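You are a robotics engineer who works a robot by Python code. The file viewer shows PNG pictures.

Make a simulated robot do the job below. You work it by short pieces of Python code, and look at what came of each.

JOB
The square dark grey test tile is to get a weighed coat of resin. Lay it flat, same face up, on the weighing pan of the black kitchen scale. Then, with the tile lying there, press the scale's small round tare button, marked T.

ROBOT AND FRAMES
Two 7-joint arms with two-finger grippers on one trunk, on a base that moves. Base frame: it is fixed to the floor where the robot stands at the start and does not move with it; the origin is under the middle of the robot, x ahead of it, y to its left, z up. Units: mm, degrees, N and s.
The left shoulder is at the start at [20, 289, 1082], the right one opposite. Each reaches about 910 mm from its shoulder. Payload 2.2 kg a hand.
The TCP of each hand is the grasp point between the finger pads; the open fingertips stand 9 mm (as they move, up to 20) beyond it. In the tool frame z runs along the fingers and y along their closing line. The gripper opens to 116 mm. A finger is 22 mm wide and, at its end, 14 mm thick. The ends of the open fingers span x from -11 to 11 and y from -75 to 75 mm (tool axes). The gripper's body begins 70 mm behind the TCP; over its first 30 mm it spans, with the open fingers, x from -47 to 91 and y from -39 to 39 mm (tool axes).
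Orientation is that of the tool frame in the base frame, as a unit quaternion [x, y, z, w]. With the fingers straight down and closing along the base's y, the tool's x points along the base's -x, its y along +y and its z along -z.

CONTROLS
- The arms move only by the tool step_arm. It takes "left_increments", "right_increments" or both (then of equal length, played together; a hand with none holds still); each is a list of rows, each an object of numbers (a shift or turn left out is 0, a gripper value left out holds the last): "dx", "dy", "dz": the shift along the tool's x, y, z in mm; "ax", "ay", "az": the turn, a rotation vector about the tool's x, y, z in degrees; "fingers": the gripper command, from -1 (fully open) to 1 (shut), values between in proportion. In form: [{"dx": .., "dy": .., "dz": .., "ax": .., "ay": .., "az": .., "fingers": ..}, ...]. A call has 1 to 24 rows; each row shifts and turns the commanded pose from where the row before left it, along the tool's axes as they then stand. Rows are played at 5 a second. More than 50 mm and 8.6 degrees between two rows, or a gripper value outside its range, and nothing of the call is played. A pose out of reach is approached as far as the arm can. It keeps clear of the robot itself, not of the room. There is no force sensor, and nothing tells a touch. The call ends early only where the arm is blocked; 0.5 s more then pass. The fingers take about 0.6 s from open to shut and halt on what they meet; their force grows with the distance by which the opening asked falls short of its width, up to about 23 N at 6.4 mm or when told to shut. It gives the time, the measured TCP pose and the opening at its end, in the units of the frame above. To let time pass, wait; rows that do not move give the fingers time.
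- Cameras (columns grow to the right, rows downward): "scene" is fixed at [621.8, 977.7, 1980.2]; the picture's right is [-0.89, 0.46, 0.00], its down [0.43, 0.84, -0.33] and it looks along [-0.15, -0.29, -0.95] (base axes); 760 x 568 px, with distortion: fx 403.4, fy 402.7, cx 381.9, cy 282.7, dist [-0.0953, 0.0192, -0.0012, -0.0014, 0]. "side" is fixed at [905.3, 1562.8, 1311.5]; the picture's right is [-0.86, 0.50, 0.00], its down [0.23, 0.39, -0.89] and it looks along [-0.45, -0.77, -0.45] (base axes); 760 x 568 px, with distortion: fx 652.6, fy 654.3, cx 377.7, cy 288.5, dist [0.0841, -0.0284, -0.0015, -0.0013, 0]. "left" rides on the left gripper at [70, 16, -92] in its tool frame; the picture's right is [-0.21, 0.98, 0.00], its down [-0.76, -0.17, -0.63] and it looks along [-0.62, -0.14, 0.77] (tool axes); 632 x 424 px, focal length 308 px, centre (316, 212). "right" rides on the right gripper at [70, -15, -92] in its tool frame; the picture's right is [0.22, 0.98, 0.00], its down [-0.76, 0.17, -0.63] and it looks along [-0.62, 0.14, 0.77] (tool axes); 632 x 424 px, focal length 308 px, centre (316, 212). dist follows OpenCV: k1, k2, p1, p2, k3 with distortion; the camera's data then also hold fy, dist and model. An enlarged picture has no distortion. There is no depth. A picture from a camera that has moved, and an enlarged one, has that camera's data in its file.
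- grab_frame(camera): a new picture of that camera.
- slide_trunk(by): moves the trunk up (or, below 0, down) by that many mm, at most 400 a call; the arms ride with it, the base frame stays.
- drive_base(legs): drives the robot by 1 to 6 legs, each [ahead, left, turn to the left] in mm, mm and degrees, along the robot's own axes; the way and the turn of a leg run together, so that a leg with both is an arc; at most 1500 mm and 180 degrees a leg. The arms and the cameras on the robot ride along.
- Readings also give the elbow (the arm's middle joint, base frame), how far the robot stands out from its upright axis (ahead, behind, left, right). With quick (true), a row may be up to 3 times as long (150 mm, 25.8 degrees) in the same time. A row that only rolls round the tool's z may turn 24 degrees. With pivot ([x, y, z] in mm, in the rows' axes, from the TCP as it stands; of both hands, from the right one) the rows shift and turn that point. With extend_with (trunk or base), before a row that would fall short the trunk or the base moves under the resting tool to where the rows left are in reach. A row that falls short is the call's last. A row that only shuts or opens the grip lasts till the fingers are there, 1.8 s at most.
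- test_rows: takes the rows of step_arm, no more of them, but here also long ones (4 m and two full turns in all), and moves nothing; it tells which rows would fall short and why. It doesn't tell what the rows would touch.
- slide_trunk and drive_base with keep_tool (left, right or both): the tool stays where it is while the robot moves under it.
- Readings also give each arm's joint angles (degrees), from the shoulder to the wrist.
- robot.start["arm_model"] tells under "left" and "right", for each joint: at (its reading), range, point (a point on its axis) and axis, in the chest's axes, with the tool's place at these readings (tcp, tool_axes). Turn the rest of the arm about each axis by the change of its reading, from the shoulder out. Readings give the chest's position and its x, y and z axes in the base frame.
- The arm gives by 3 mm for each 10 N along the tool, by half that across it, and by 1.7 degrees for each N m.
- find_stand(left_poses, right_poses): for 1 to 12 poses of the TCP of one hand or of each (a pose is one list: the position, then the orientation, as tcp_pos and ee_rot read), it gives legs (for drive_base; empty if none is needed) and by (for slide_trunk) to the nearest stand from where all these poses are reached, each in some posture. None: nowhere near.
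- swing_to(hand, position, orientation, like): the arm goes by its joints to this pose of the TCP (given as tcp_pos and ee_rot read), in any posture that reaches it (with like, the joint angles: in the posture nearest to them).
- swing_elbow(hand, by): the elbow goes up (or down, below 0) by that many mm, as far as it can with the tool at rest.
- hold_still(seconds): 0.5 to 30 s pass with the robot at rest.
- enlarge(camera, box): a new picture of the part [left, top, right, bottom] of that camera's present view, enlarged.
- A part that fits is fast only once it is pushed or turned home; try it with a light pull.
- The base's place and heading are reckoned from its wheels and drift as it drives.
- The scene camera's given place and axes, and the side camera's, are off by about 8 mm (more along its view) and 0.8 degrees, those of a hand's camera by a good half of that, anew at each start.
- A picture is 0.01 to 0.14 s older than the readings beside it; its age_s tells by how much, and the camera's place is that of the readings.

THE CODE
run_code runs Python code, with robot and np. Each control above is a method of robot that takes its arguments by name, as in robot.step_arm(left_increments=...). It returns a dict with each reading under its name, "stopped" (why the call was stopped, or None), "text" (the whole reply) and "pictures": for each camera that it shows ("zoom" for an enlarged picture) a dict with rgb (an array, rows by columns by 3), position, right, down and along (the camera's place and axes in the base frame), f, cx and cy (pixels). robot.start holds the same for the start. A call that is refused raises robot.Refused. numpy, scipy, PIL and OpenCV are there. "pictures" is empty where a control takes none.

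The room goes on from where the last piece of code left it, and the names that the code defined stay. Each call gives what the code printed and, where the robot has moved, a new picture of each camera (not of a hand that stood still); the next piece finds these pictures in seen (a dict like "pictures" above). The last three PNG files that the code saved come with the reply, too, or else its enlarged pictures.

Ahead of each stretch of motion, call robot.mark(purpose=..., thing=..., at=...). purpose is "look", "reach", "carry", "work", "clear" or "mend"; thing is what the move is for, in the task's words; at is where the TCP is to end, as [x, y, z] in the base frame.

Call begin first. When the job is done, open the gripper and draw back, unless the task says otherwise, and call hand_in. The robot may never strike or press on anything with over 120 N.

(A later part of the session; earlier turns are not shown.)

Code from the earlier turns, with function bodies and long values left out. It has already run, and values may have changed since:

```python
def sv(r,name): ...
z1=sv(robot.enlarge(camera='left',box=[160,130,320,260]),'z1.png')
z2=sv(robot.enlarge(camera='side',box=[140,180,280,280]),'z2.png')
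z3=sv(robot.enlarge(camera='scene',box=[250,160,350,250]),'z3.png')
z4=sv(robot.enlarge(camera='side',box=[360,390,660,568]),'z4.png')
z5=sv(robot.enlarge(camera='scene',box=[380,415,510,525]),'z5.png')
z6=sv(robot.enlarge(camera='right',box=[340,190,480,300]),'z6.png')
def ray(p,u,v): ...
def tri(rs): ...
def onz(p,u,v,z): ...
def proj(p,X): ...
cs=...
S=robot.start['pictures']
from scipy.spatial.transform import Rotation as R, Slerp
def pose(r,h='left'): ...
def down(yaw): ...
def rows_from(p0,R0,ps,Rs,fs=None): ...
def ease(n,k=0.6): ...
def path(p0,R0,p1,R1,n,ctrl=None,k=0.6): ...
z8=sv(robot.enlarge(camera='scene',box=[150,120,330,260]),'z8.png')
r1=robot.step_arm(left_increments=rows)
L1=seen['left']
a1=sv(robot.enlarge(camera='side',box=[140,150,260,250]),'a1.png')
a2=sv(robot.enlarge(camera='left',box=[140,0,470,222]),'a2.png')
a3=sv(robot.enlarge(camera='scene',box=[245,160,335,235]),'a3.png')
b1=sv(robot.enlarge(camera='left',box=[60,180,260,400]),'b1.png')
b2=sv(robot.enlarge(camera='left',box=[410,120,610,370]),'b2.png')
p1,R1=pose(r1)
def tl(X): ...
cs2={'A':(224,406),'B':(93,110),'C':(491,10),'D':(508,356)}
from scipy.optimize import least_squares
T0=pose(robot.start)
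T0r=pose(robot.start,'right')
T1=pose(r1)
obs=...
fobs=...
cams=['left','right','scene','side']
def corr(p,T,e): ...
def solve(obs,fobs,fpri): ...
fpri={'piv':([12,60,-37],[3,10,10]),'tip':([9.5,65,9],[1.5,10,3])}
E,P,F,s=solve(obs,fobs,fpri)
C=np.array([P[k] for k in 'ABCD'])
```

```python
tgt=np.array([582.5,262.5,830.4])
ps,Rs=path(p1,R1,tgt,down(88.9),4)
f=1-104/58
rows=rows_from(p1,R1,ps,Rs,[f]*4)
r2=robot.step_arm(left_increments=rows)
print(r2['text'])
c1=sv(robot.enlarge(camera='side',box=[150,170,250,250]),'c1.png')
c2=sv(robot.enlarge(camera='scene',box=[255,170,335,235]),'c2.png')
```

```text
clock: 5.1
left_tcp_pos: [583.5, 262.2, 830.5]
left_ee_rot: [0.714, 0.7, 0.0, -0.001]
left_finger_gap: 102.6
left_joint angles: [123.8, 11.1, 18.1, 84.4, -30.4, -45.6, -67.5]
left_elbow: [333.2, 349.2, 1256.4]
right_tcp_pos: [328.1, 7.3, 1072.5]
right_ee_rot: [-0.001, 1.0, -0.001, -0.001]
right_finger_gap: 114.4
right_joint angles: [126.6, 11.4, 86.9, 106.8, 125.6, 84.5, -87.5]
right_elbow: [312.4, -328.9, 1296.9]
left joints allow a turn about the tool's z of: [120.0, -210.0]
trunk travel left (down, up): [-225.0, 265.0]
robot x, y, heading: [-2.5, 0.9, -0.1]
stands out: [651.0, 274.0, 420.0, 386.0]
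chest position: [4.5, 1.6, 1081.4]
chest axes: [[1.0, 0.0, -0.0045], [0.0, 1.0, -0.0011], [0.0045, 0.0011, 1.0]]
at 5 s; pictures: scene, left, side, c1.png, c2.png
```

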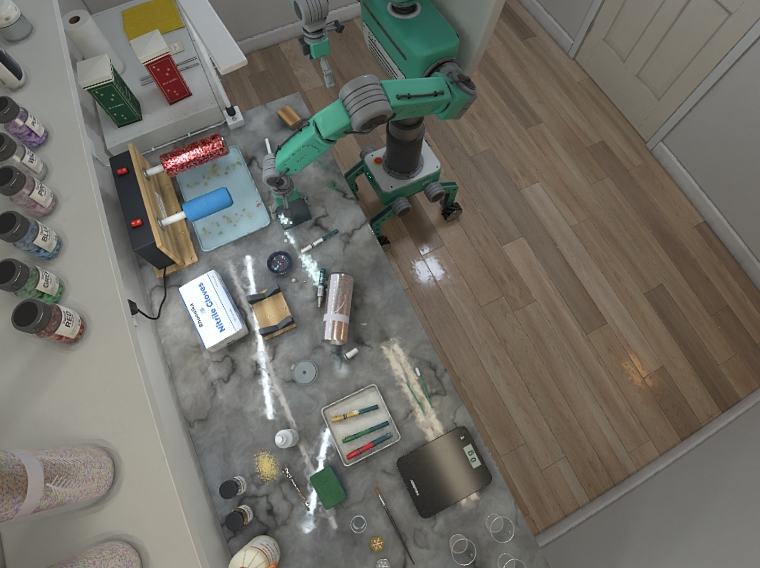

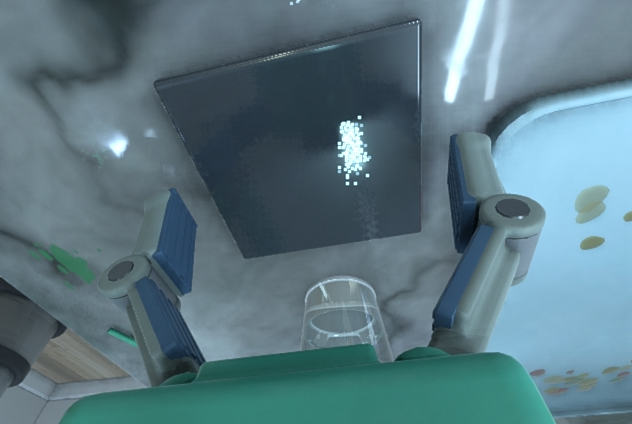

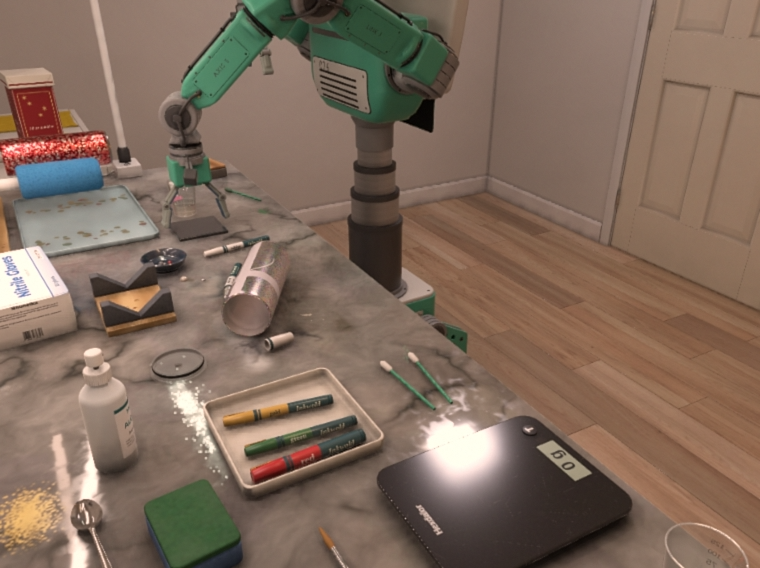

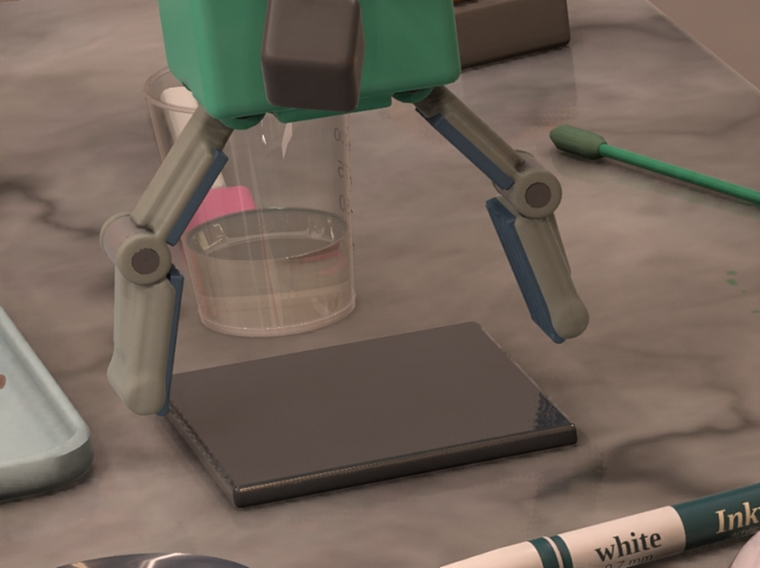

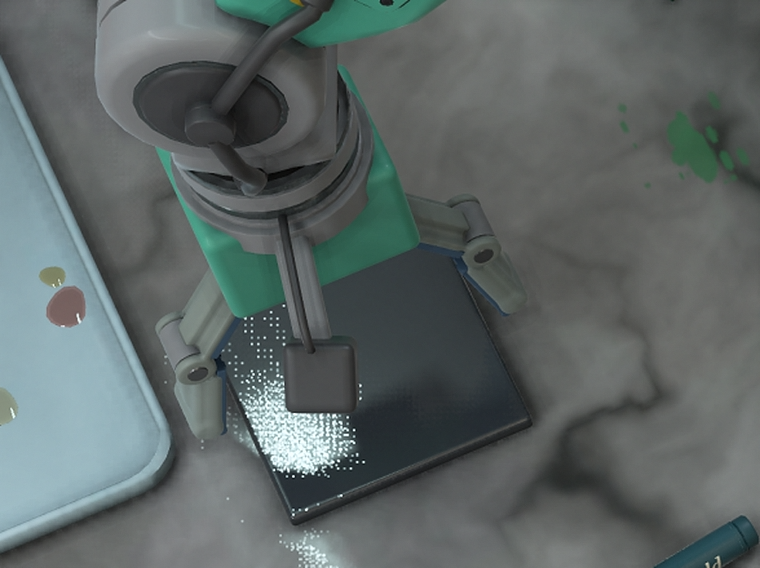

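```python
L2=seen['left'];T2=pose(r2)
d1=sv(robot.enlarge(camera='left',box=[80,160,260,330]),'d1.png')
d2=sv(robot.enlarge(camera='left',box=[400,110,580,280]),'d2.png')
d3=sv(robot.enlarge(camera='left',box=[110,10,470,270]),'d3.png')
def C_(c,p,T=None): return corr(p,T,E[c])
for n,a,b,c in [('far tip',(165,416),(225,433),(452,134)),('near tip',(562,343),(506,315),(173,188)),('far piv',(144,262),(197,375),(512,208)),('near piv',(538,195),(483,256),(119,272)),('far padtop',(181,277),(222,378),(480,203)),('near padtop',(487,201),(458,262),(153,256))]:
    x,e=tri([ray(C_('side',c1),*a),ray(C_('scene',c2),*b),ray(C_('left',L2,T2),*c)])
    print(n,x.round(1),e,T2[1].inv().apply(x-T2[0]).round(1))
for k in 'ABCD': print(k,proj(C_('left',d3,T2),P[k]).round(0),proj(C_('side',c1),P[k]).round(0))
```

```text
far tip [641.  271.2 814.2] [0.2, 0.6, 0.5] [10.1 57.3 16.2]
near tip [524.8 272.8 814.1] [0.8, 0.8, 0.4] [  9.4 -58.9  16.5]
far piv [640.4 272.5 861. ] [0.2, 0.3, 0.3] [ 11.5  56.7 -30.5]
near piv [526.7 274.4 861.5] [0.4, 0.4, 0.4] [ 11.2 -57.1 -30.9]
far padtop [632.6 274.6 856.8] [1.8, 0.2, 1.9] [ 13.4  48.8 -26.3]
near padtop [538.6 274.1 860.9] [2.9, 2.9, 2.8] [ 11.  -45.2 -30.4]
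A [243. 405.] [476. 322.]
B [ 94. 124.] [575. 426.]
C [525.  25.] [236. 490.]
D [527. 362.] [152. 380.]
at 5 s; pictures: d1.png, d2.png, d3.png
```

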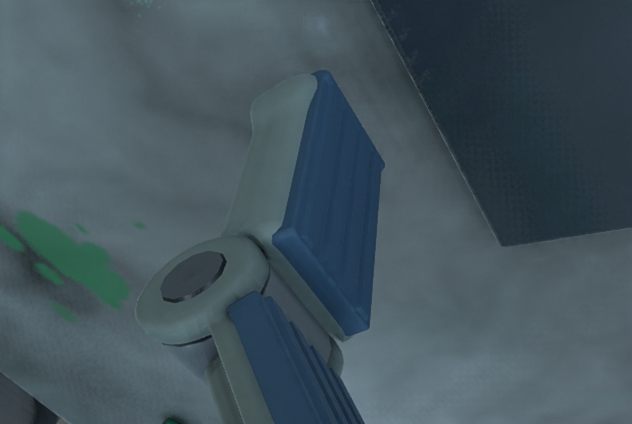

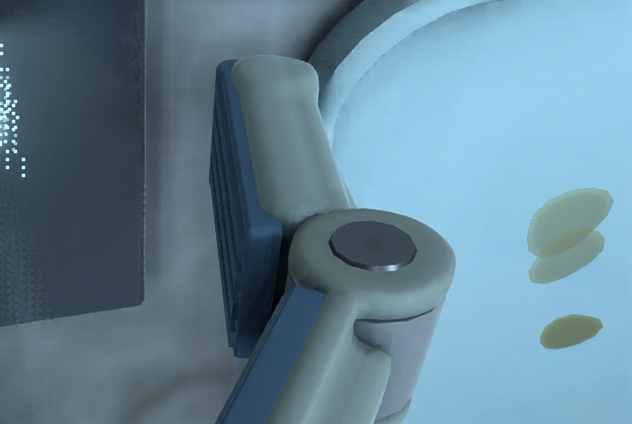

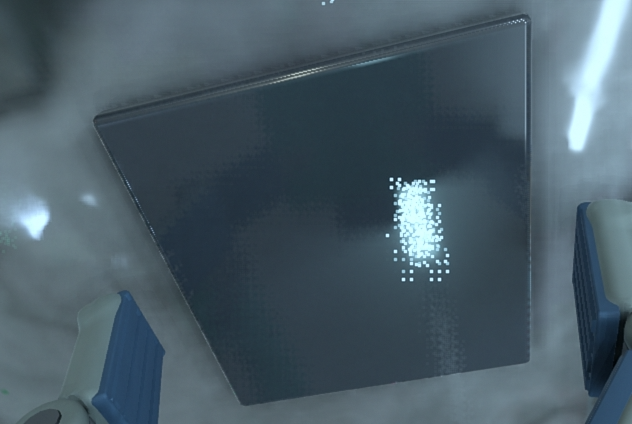

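```python
p2,R2=T2
ps,Rs=path(p2,R2,[583.0,262.2,817.3],R2,2)
rows=rows_from(p2,R2,ps,Rs)+[{},{'fingers':1}]
r3=robot.step_arm(left_increments=rows)
print(r3['text'])
e1=sv(robot.enlarge(camera='side',box=[150,180,250,255]),'e1.png')
e2=sv(robot.enlarge(camera='scene',box=[255,170,335,235]),'e2.png')
```

```text
clock: 6.9
left_tcp_pos: [582.4, 260.8, 817.4]
left_ee_rot: [0.714, 0.7, 0.002, -0.002]
left_finger_gap: 93.0
left_joint angles: [122.7, 10.6, 17.6, 84.5, -30.7, -44.1, -67.1]
left_elbow: [335.7, 348.1, 1250.3]
right_tcp_pos: [328.0, 7.3, 1072.5]
right_ee_rot: [0.0, 1.0, -0.001, -0.001]
right_finger_gap: 114.4
right_joint angles: [126.6, 11.4, 86.9, 106.8, 125.6, 84.5, -87.5]
right_elbow: [312.4, -328.9, 1296.9]
left joints allow a turn about the tool's z of: [120.0, -210.0]
trunk travel left (down, up): [-225.0, 265.0]
robot x, y, heading: [-2.5, 0.9, -0.1]
stands out: [645.0, 274.0, 416.0, 386.0]
chest position: [4.3, 1.5, 1081.4]
chest axes: [[1.0, 0.0, -0.0042], [0.0, 1.0, -0.0011], [0.0042, 0.0011, 1.0]]
at 7 s; pictures: scene, left, side, e1.png, e2.png
```

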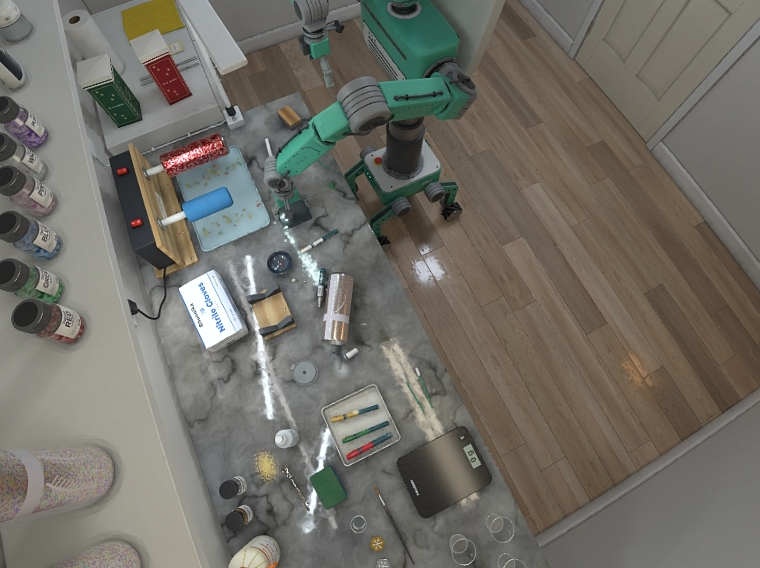

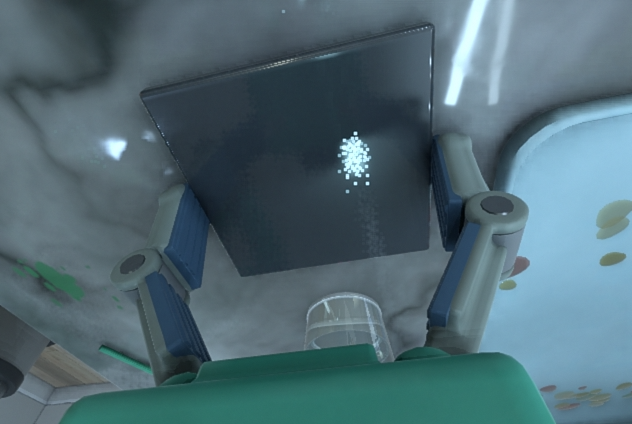

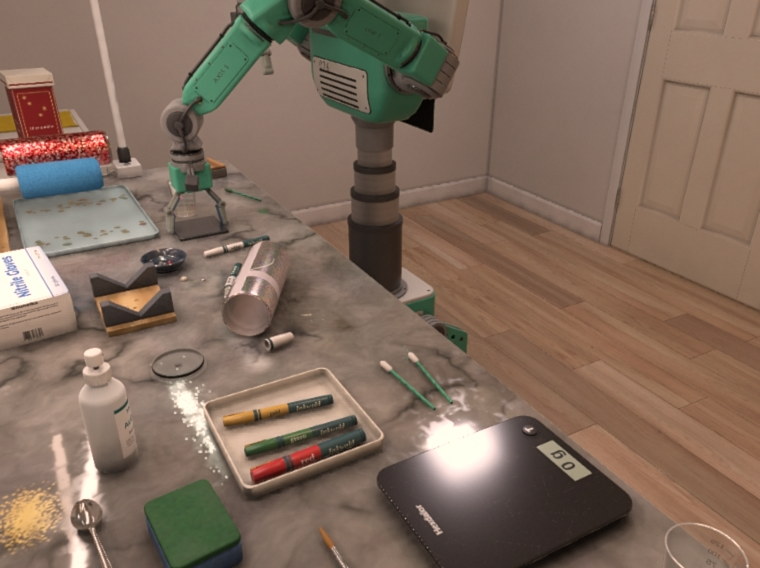

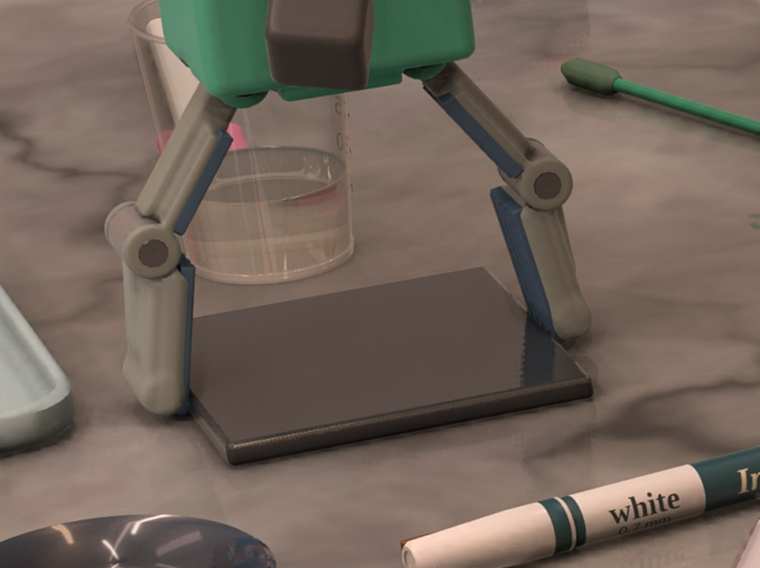

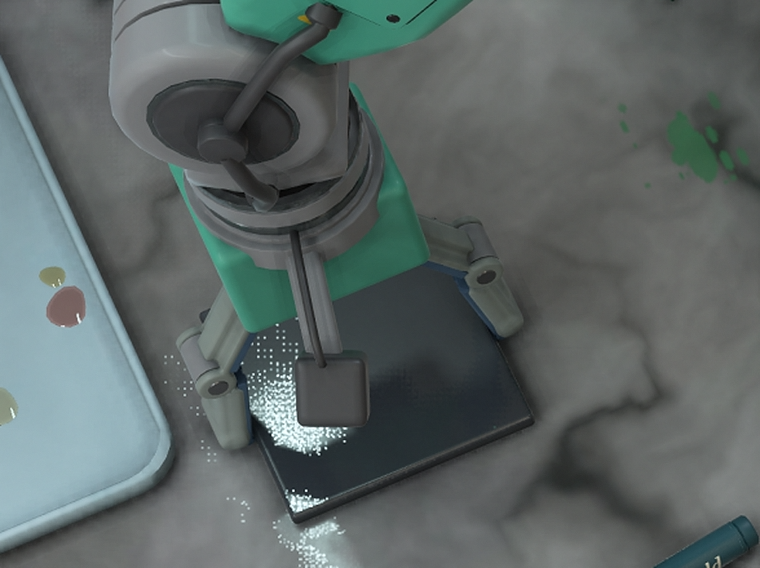

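```python
L3=seen['left'];T3=pose(r3);p3,R3=T3
robot.mark(purpose='carry',thing='test tile to the weighing pan of the scale',at=[548,1175,836])
ps,Rs=path(p3,R3,[550,268,945],down(88.9),8,ctrl=[582.4,260.8,915],k=0.9)
r4=robot.step_arm(left_increments=rows_from(p3,R3,ps,Rs))
print(r4['text'])
g1=sv(robot.enlarge(camera='side',box=[140,100,280,250]),'g1.png')
```

```text
clock: 8.8
left_tcp_pos: [551.1, 269.9, 945.0]
left_ee_rot: [0.713, 0.701, 0.001, -0.002]
left_finger_gap: 93.0
left_joint angles: [139.2, 14.0, 18.5, 92.0, -28.5, -53.9, -67.8]
left_elbow: [275.6, 366.5, 1330.4]
right_tcp_pos: [328.2, 7.4, 1072.5]
right_ee_rot: [0.0, 1.0, -0.001, -0.001]
right_finger_gap: 114.4
right_joint angles: [126.6, 11.4, 86.9, 106.8, 125.6, 84.5, -87.5]
right_elbow: [312.4, -328.9, 1296.9]
left joints allow a turn about the tool's z of: [120.0, -170.0]
trunk travel left (down, up): [-225.0, 265.0]
robot x, y, heading: [-2.5, 0.9, -0.1]
stands out: [614.0, 274.0, 439.0, 385.0]
chest position: [4.3, 1.8, 1081.4]
chest axes: [[1.0, 0.0, -0.0043], [0.0, 1.0, -0.0013], [0.0043, 0.0013, 1.0]]
at 9 s; pictures: scene, left, side, g1.png
```

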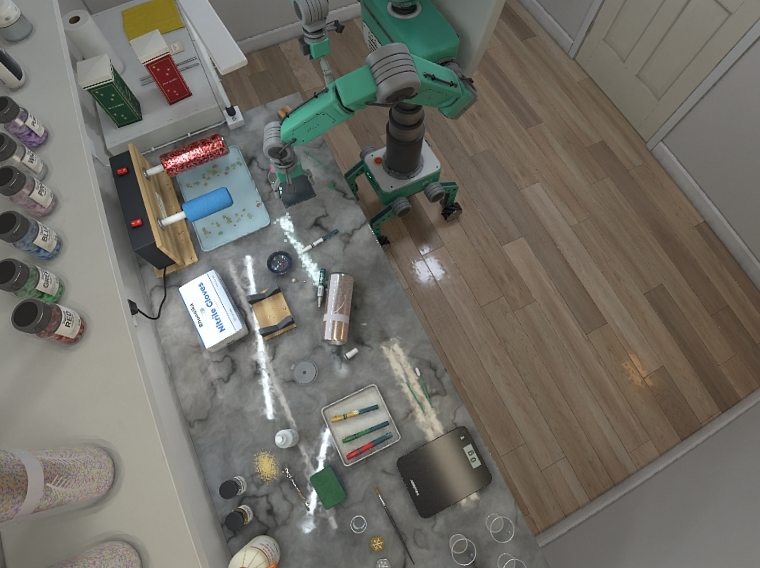

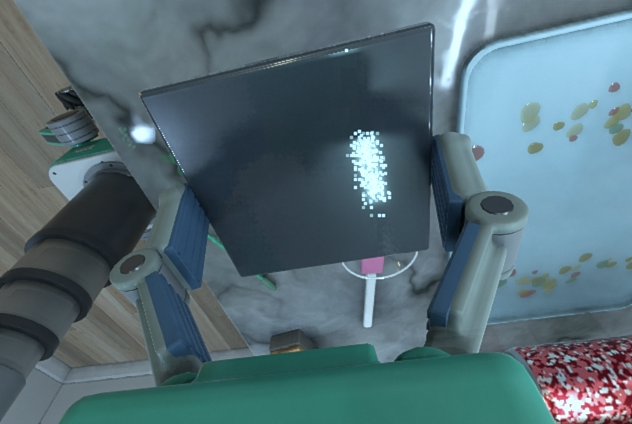

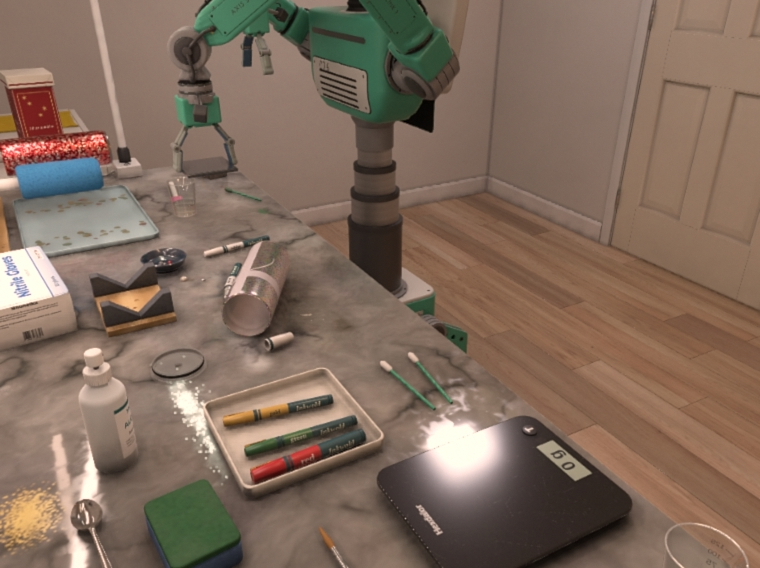

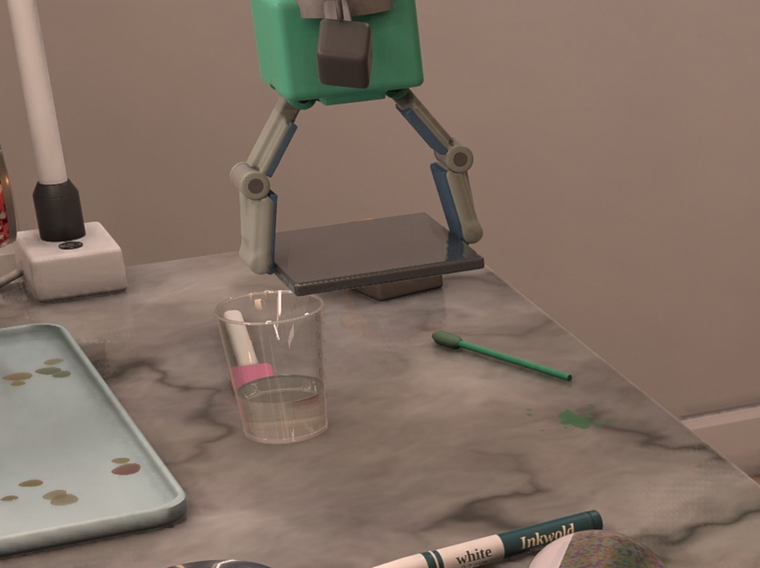

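```python
r5=robot.drive_base(legs=[[0,900,0]])
print(r5['text'])
```

```text
clock: 13.4
left_tcp_pos: [542.6, 1171.2, 943.6]
left_ee_rot: [0.709, 0.705, -0.001, 0.003]
left_finger_gap: 93.0
left_joint angles: [139.2, 14.0, 18.7, 92.2, -28.3, -53.7, -67.7]
left_elbow: [263.5, 1263.5, 1331.7]
right_tcp_pos: [324.2, 905.6, 1072.3]
right_ee_rot: [-0.008, 1.0, -0.001, -0.001]
right_finger_gap: 114.4
right_joint angles: [126.6, 12.0, 86.9, 107.3, 125.5, 84.4, -87.6]
right_elbow: [315.1, 563.7, 1294.5]
trunk travel left (down, up): [-225.0, 265.0]
robot x, y, heading: [-4.7, 890.0, 0.8]
stands out: [613.0, 276.0, 445.0, 384.0]
chest position: [0.9, 897.2, 1080.8]
chest axes: [[0.9999, 0.0132, -0.0043], [-0.0132, 0.9999, -0.0056], [0.0042, 0.0056, 1.0]]
at 13 s; pictures: scene, right, left, side
```

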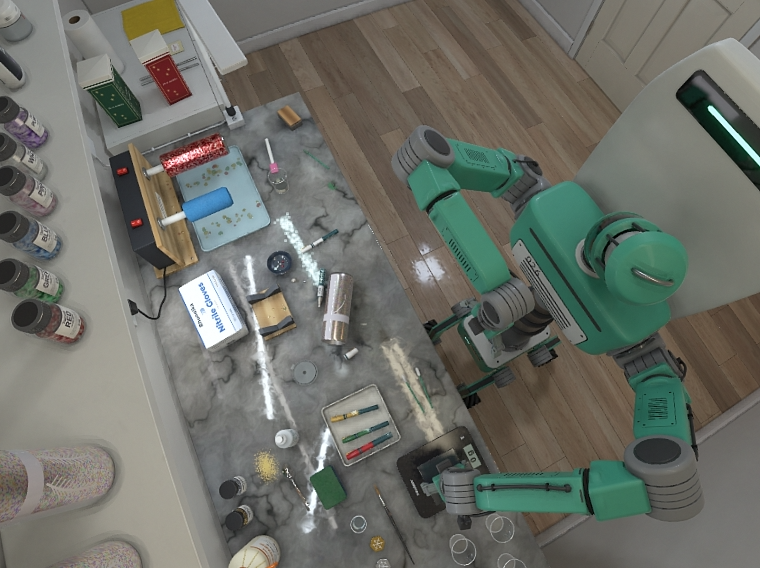

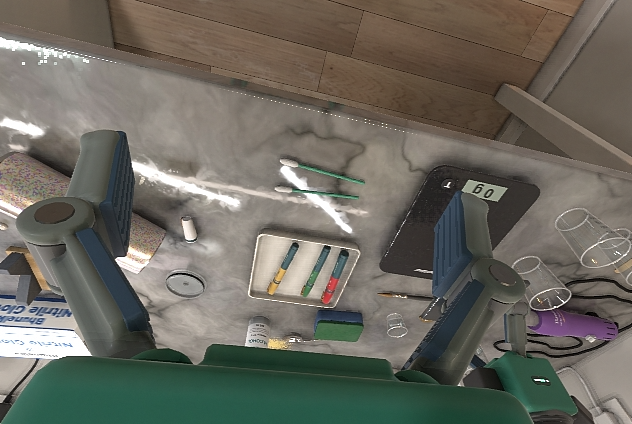

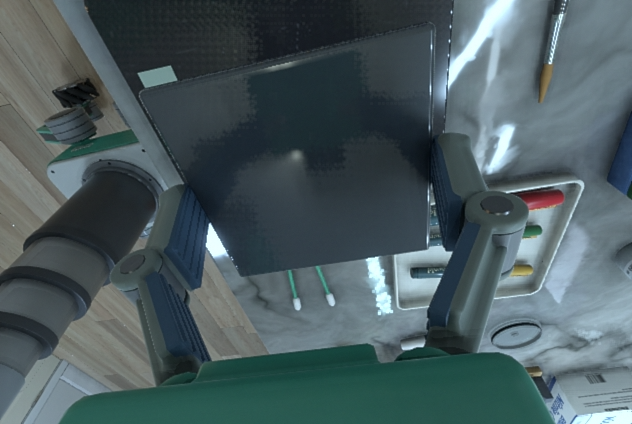

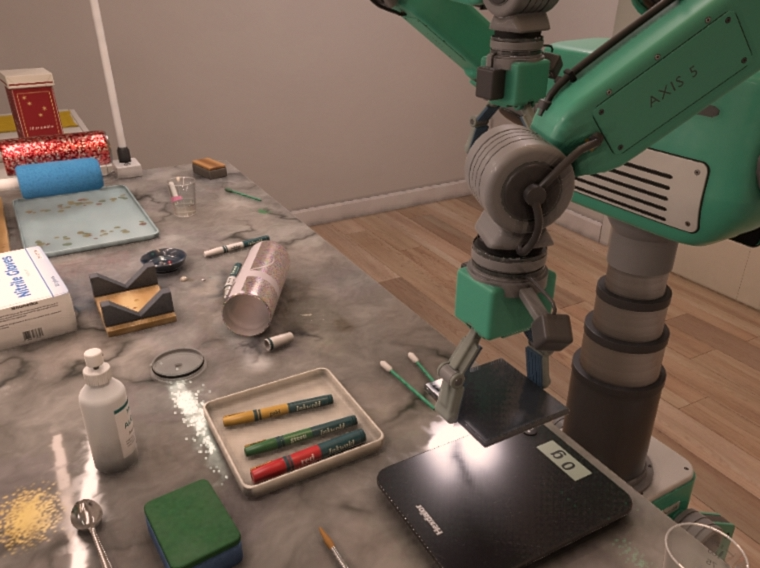

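```python
rr=robot.grab_frame(camera='left');L5=rr['pictures']['left'];print(rr['text'])
h1=sv(robot.enlarge(camera='side',box=[400,320,620,490]),'h1.png')
h2=sv(robot.enlarge(camera='scene',box=[385,420,505,525]),'h2.png')
h3=sv(robot.enlarge(camera='right',box=[370,150,560,290]),'h3.png')
```

```text
taken
at 13 s; pictures: h1.png, h2.png, h3.png
```

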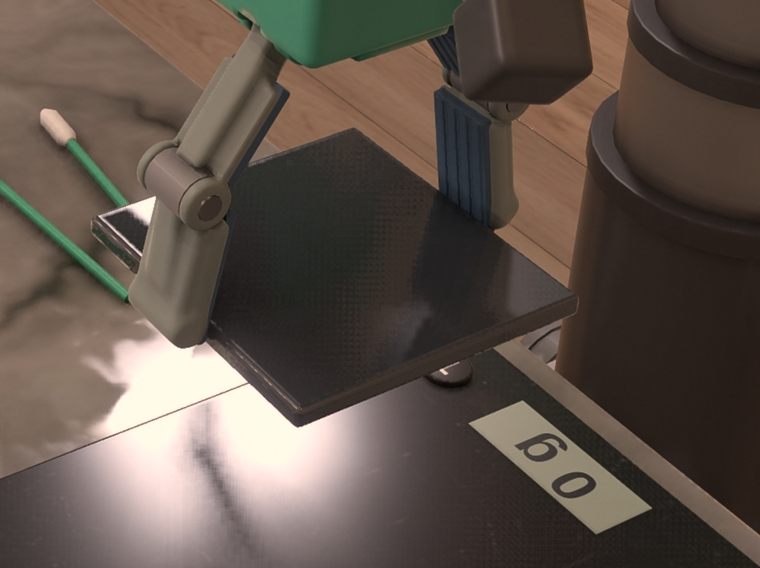

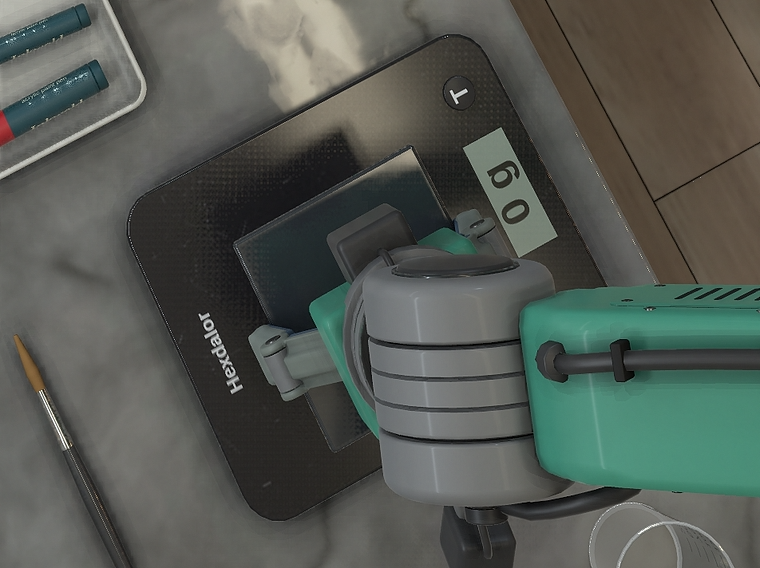

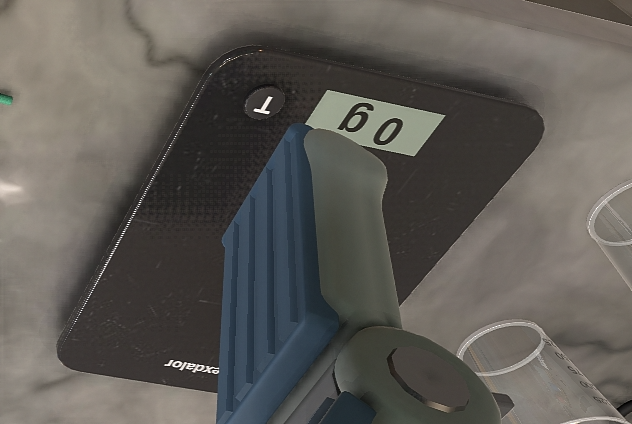

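```python
T5=pose(r5);T5r=pose(r5,'right')
print(L5['position'],seen['left']['position'],L5['along'],seen['left']['along'])
tc={}
for k,a,b,c in [('A',(355,128),(411,147),(241,276)),('D',(92,217),(234,243),(429,249)),('C',(300,413),(334,451),(434,26))]:
    x,e=tri([ray(C_('side',h1),*a),ray(C_('scene',h2),*b)]);tc[k]=x
    # expected from arm readings
    loc=T3[1].inv().apply(P[k]-T3[0])
    print(k,x.round(1),e,'by readings',(T5[0]+T5[1].apply(loc)).round(1))
print('B',onz(C_('side',h1),578,298,tc['A'][2]).round(1))
print('centre',((tc['A']+tc['C'])/2).round(1),'yaw',np.degrees(np.arctan2(*(tc['D']-tc['A'])[1::-1])),np.degrees(np.arctan2(*(tc['C']-tc['D'])[1::-1])))
for n,a,b in [('d1',(469,424),(463,146)),('d2',(523,401),(502,127)),('d3',(652,508),(557,237))]:
    print(n,tri([ray(C_('side',h1),*a),ray(C_('scene',h2),*b)])[0].round(1),P[n].round(1))
for n,uv in [('T',(264,103)),('d2',(327,90)),('d3',(445,115)),('d4',(416,157))]:
    print('right cam',n,onz(C_('right',h3,T5r),*uv,P[n][2]).round(1),P[n].round(1))
for n,uv in [('d3',(138,73)),('d4',(171,65))]:
    print('left cam',n,onz(C_('left',L5,T5),*uv,P[n][2]).round(1),P[n].round(1))
print('outline',[onz(C_('scene',z5),*uv,814.7).round(0) for uv in [(160,205),(430,62),(475,70),(600,305),(592,348),(300,518),(255,505),(138,250)]])
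print(T5[1].as_matrix().round(4),T3[1].as_matrix().round(4))
```

```text
[ 558.6 1240.5 1034.4] [ 558.6 1240.5 1034.4] [-0.1376 -0.6218 -0.7709] [-0.1376 -0.6218 -0.7709]
A [ 494.4 1119.7  929.8] [0.4, 0.4] by readings [ 493.6 1123.   929.5]
D [ 592.2 1117.5  929.5] [0.1, 0.1] by readings [ 591.8 1122.3  929.6]
C [ 593.2 1216.6  928.2] [0.2, 0.2] by readings [ 591.8 1219.7  928.7]
B [ 496.5 1219.3  929.8]
centre [ 543.8 1168.2  929. ] yaw -1.306247429095509 89.43838963620638
d1 [ 455.  1147.3  813.6] [ 455.4 1147.7  814.3]
d2 [ 431.5 1148.5  814.4] [ 432.2 1148.3  814.5]
d3 [ 433.6 1208.7  815.1] [ 433.8 1209.2  815.3]
right cam T [ 442.5 1121.6  816.6] [ 443.3 1122.9  816.6]
right cam d2 [ 430.9 1147.1  814.5] [ 432.2 1148.3  814.5]
right cam d3 [ 430.8 1206.4  815.3] [ 433.8 1209.2  815.3]
right cam d4 [ 455.6 1208.4  814.5] [ 456.5 1208.   814.5]
left cam d3 [ 431.7 1208.4  815.3] [ 433.8 1209.2  815.3]
left cam d4 [ 455.4 1208.2  814.5] [ 456.5 1208.   814.5]
outline [array([ 616., 1089.,  815.]), array([ 442., 1093.,  815.]), array([ 421., 1108.,  815.]), array([ 423., 1245.,  815.]), array([ 438., 1261.,  815.]), array([ 622., 1259.,  815.]), array([ 640., 1243.,  815.]), array([ 638., 1104.,  815.])]
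[[ 0.0057  1.      0.0028]
 [ 1.     -0.0056 -0.0057]
 [-0.0056  0.0028 -1.    ]] [[ 1.980e-02  9.998e-01  1.000e-04]
 [ 9.998e-01 -1.980e-02  5.700e-03]
 [ 5.700e-03 -1.000e-04 -1.000e+00]]
at 13 s; pictures: none, as the robot has not moved
```

```python
p5,R5=T5
Rp=R.from_euler('z',0.7,degrees=True)*R3
tgt=p5+np.array([-1,6.5,-108.3])
n=9
t=np.arange(1,n+1)/n
s_=1-(1-t)**2*(1+1.2*t)   # gentle start, slow finish
sl=Slerp([0,1],R.concatenate([R5,Rp]))
ps=[p5+(tgt-p5)*np.array([min(1,1.3*a),min(1,1.3*a),a]) for a in s_];Rs=[sl(min(1,1.3*a)) for a in s_]
print(np.diff([p5[2]]+[q[2] for q in ps]).round(1))
r6=robot.step_arm(left_increments=rows_from(p5,R5,ps,Rs))
print(r6['text'])
i1=sv(robot.enlarge(camera='side',box=[400,390,620,560]),'i1.png')
i2=sv(robot.enlarge(camera='scene',box=[385,420,505,525]),'i2.png')
```

```text
[-11.3 -14.  -15.6 -16.1 -15.6 -14.  -11.3  -7.6  -2.8]
clock: 15.4
left_tcp_pos: [541.8, 1176.9, 835.2]
left_ee_rot: [0.709, 0.706, 0.002, 0.0]
left_finger_gap: 93.0
left_joint angles: [128.9, 12.8, 15.4, 93.6, -31.6, -41.0, -66.4]
left_elbow: [303.3, 1256.0, 1281.9]
right_tcp_pos: [323.4, 903.8, 1071.5]
right_ee_rot: [-0.008, 1.0, 0.0, -0.001]
right_finger_gap: 114.4
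right_joint angles: [126.6, 11.5, 86.9, 106.8, 125.6, 84.4, -87.5]
right_elbow: [310.2, 567.8, 1297.1]
left joints allow a turn about the tool's z of: [120.0, -200.0]
trunk travel left (down, up): [-225.0, 265.0]
robot x, y, heading: [-4.7, 889.5, 0.8]
stands out: [612.0, 276.0, 431.0, 385.0]
chest position: [1.8, 893.0, 1080.4]
chest axes: [[0.9999, 0.0132, -0.0045], [-0.0132, 0.9999, -0.0014], [0.0045, 0.0015, 1.0]]
at 15 s; pictures: scene, left, side, i1.png, i2.png
```

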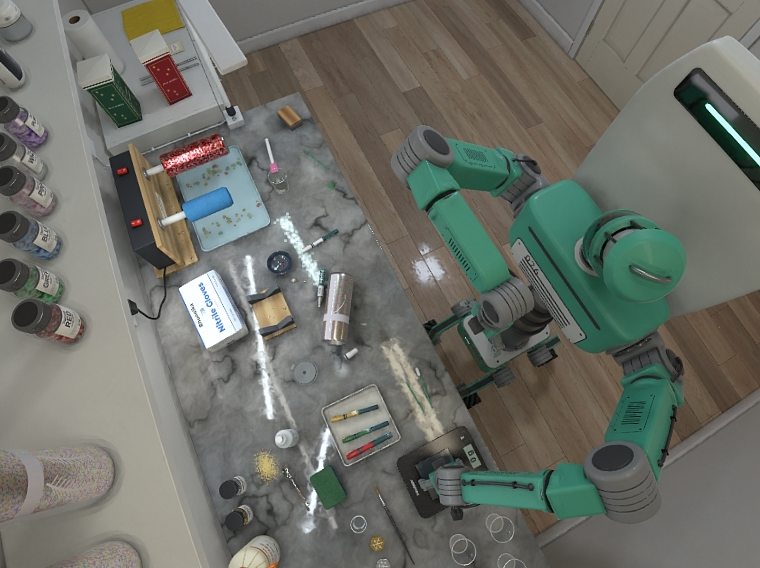

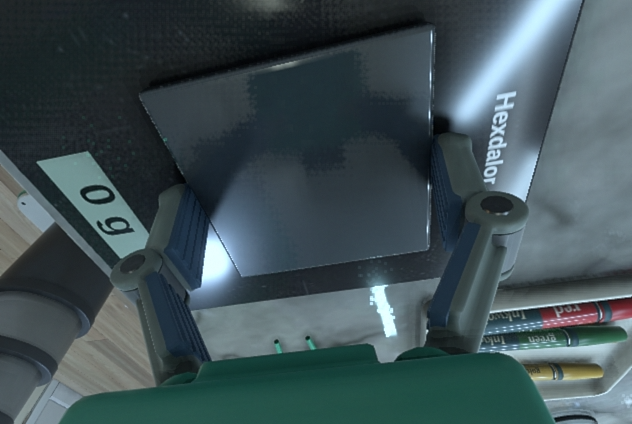

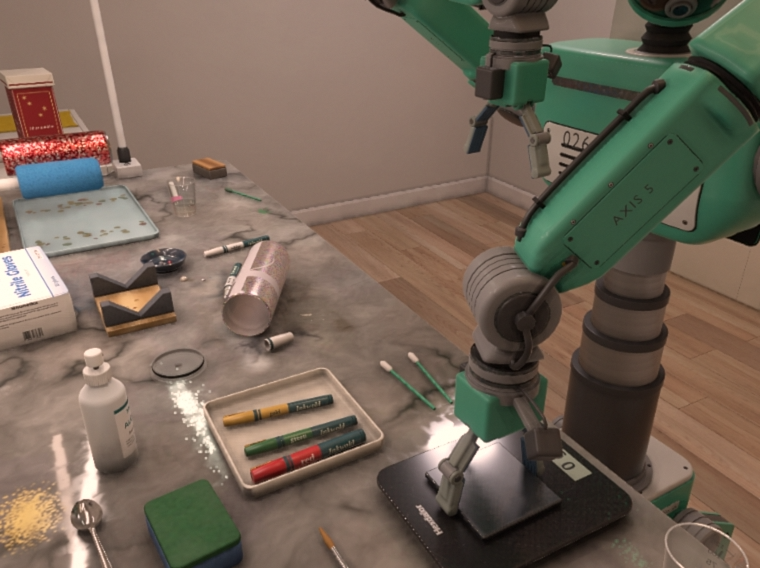

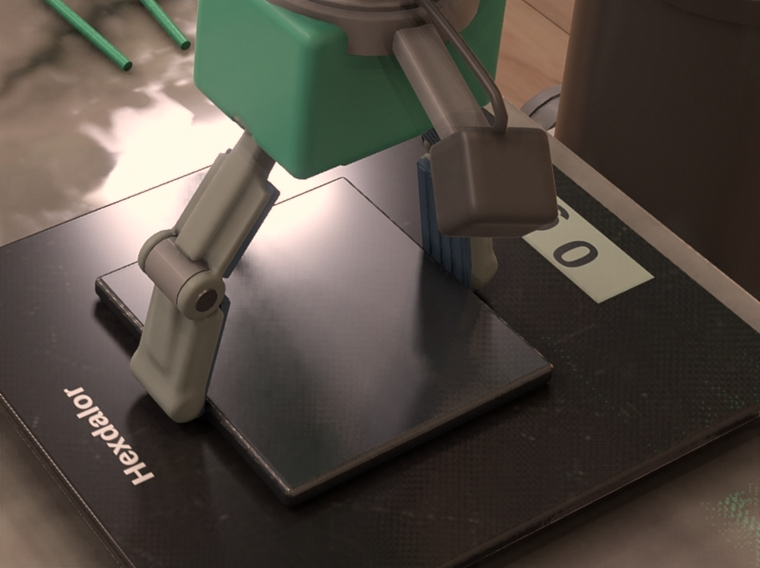

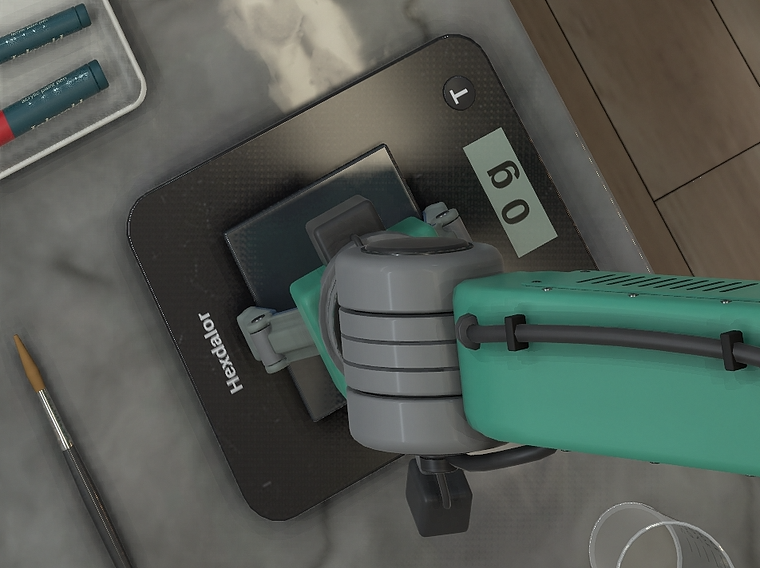

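```python
T6=pose(r6);L6=seen['left']
for k,a,b in [('A',(343,177),(385,143)),('D',(97,279),(224,233)),('C',(291,491),(314,420))]:
    x,e=tri([ray(C_('side',i1),*a),ray(C_('scene',i2),*b)]);print(k,x.round(1),e)
for n,a,b in [('H',(146,480),(237,389)),('r',(70,392),(203,316)),('d3',(655,277),(557,237)),('d4',(601,304),(521,256))]:
    print(n,tri([ray(C_('side',i1),*a),ray(C_('scene',i2),*b)]))
j1=sv(robot.enlarge(camera='side',box=[430,480,520,548]),'j1.png')
j2=sv(robot.enlarge(camera='side',box=[505,465,595,533]),'j2.png')
j3=sv(robot.enlarge(camera='left',box=[380,10,520,170]),'j3.png')
```

```text
A [ 492.7 1125.8  820.6] [0.1, 0.1]
D [ 591.2 1125.   821.2] [0.2, 0.2]
C [ 592.2 1223.5  822. ] [0.3, 0.3]
H (array([ 620.69982106, 1194.15352698,  814.49555348]), [0.2, 0.2])
r (array([ 620.59255506, 1155.51062541,  814.78703687]), [0.3, 0.3])
d3 (array([ 433.53794872, 1208.77256047,  815.08684723]), [0.3, 0.3])
d4 (array([ 455.54982215, 1207.94716895,  813.56717967]), [0.1, 0.1])
at 15 s; pictures: j1.png, j2.png, j3.png
```

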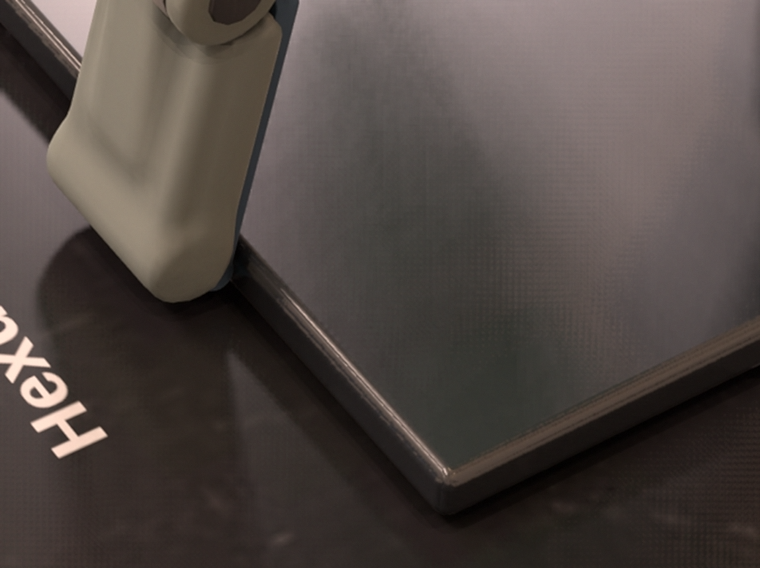

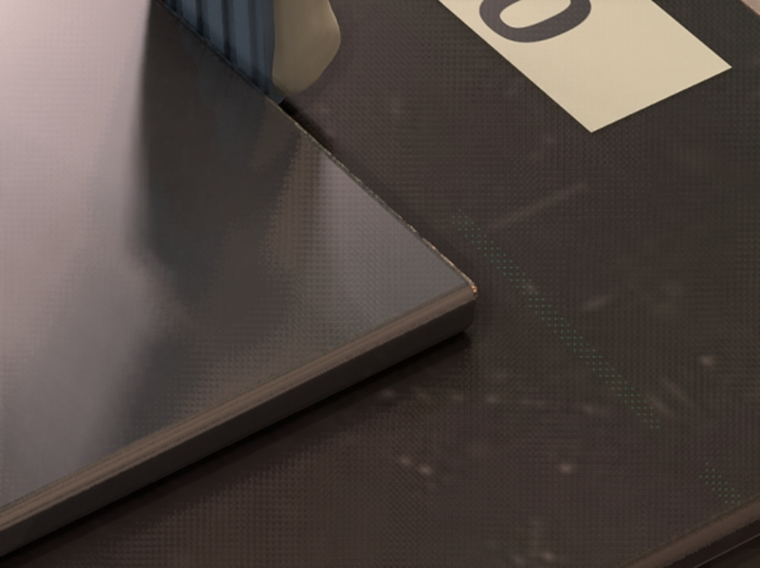

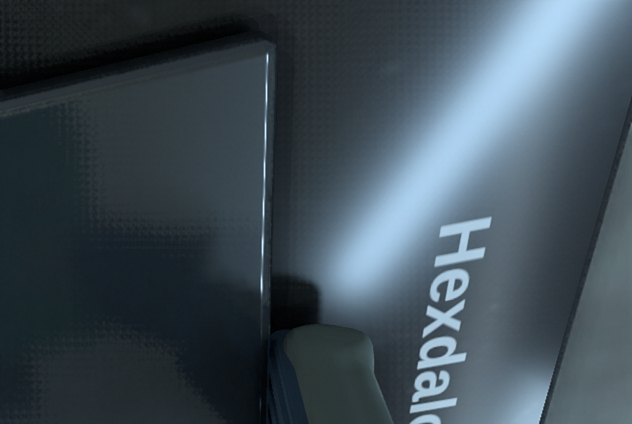

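```python
robot.step_arm(left_increments=[{'dz':1.0}])
robot.mark(purpose='clear',thing='test tile on the weighing pan',at=[541,1177,865])
r7=robot.step_arm(left_increments=[{'fingers':1-104/58}])
print(r7['text'])
k1=sv(robot.enlarge(camera='side',box=[400,390,620,560]),'k1.png')
```

```text
clock: 17.0
left_tcp_pos: [541.5, 1176.3, 834.7]
left_ee_rot: [0.709, 0.705, 0.0, -0.004]
left_finger_gap: 102.7
left_joint angles: [128.5, 12.7, 15.5, 93.0, -31.4, -41.8, -66.5]
left_elbow: [310.8, 1254.7, 1280.1]
right_tcp_pos: [323.3, 903.8, 1071.5]
right_ee_rot: [-0.008, 1.0, 0.0, -0.001]
right_finger_gap: 114.4
right_joint angles: [126.6, 11.4, 86.9, 106.8, 125.6, 84.4, -87.5]
right_elbow: [315.0, 564.2, 1297.5]
left joints allow a turn about the tool's z of: [120.0, -200.0]
trunk travel left (down, up): [-225.0, 265.0]
robot x, y, heading: [-4.7, 889.5, 0.8]
stands out: [618.0, 276.0, 430.0, 385.0]
chest position: [1.6, 892.9, 1080.4]
chest axes: [[0.9999, 0.0132, -0.0043], [-0.0132, 0.9999, -0.0012], [0.0043, 0.0013, 1.0]]
at 17 s; pictures: scene, left, side, k1.png
```

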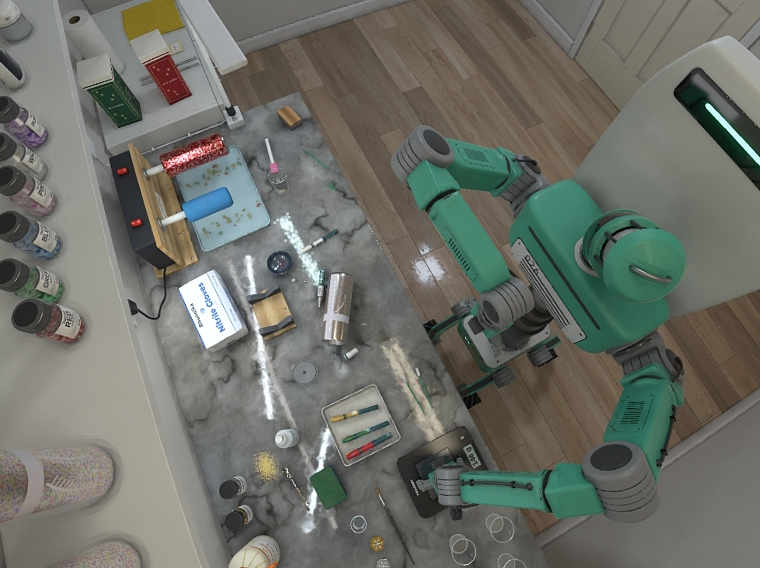

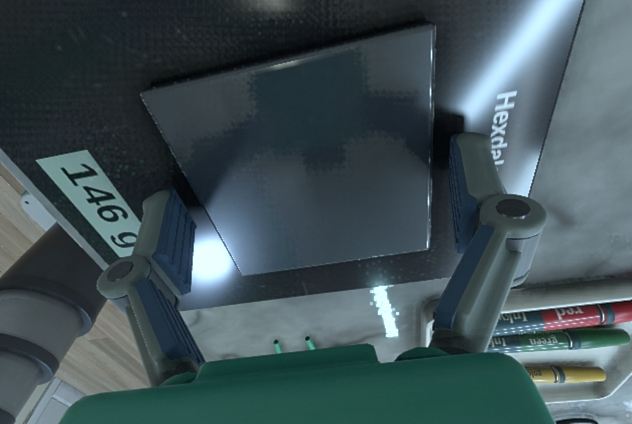

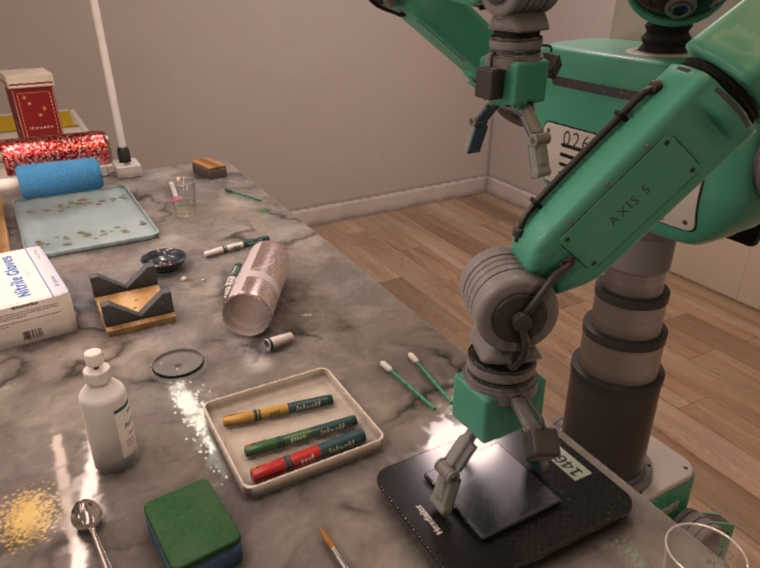

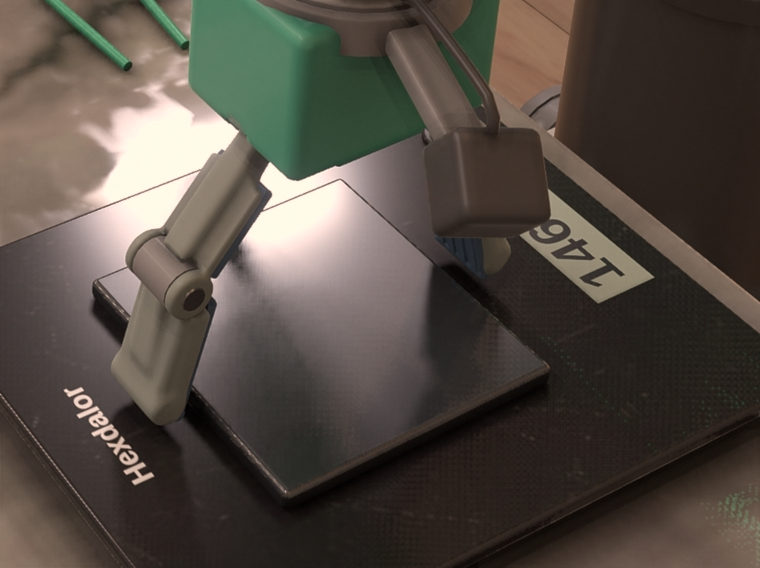

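```python
T7=pose(r7);p7,R7=T7
B=[p7,np.array([p7[0],p7[1],905.]),np.array([442,1126,900.]),np.array([442,1126,866.])]
s_=ease(10,0.5)
ps=[(1-t)**3*B[0]+3*t*(1-t)**2*B[1]+3*t*t*(1-t)*B[2]+t**3*B[3] for t in s_]
Rb=down(89.6);sl=Slerp([0,1],R.concatenate([R7,Rb]));Rs=[sl(min(1,t)) for t in s_]
print(np.array(ps).round(0))
fs=[None,None,None]+[1]*7
robot.mark(purpose='reach',thing='tare button marked T',at=[442,1126,841])
r8=robot.step_arm(left_increments=rows_from(p7,R7,ps,Rs,fs))
print(r8['text'])
m1=sv(robot.enlarge(camera='side',box=[470,350,590,460]),'m1.png')
m2=sv(robot.enlarge(camera='left',box=[220,70,420,250]),'m2.png')
m3=sv(robot.enlarge(camera='scene',box=[425,405,505,475]),'m3.png')
```

```text
[[ 540. 1176.  847.]
 [ 535. 1173.  862.]
 [ 525. 1168.  875.]
 [ 510. 1160.  885.]
 [ 492. 1151.  889.]
 [ 474. 1142.  890.]
 [ 458. 1134.  886.]
 [ 448. 1129.  879.]
 [ 443. 1127.  872.]
 [ 442. 1126.  866.]]
clock: 19.3
left_tcp_pos: [441.7, 1126.6, 866.4]
left_ee_rot: [0.709, 0.706, 0.001, 0.001]
left_finger_gap: 0.0
left_joint angles: [141.7, 7.3, 15.7, 115.4, -30.6, -31.7, -56.4]
left_elbow: [260.4, 1222.0, 1349.7]
right_tcp_pos: [323.5, 903.7, 1071.4]
right_ee_rot: [-0.008, 1.0, 0.0, -0.001]
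right_finger_gap: 114.4
right_joint angles: [126.5, 11.4, 86.9, 106.7, 125.6, 84.5, -87.6]
right_elbow: [310.8, 565.4, 1294.8]
left joints allow a turn about the tool's z of: [140.0, -140.0]
trunk travel left (down, up): [-225.0, 265.0]
robot x, y, heading: [-4.8, 889.5, 0.8]
stands out: [507.0, 277.0, 390.0, 386.0]
chest position: [1.3, 892.5, 1080.4]
chest axes: [[0.9999, 0.0133, -0.0041], [-0.0133, 0.9999, -0.0009], [0.0041, 0.0009, 1.0]]
at 19 s; pictures: scene, left, side, m1.png, m2.png, m3.png
```

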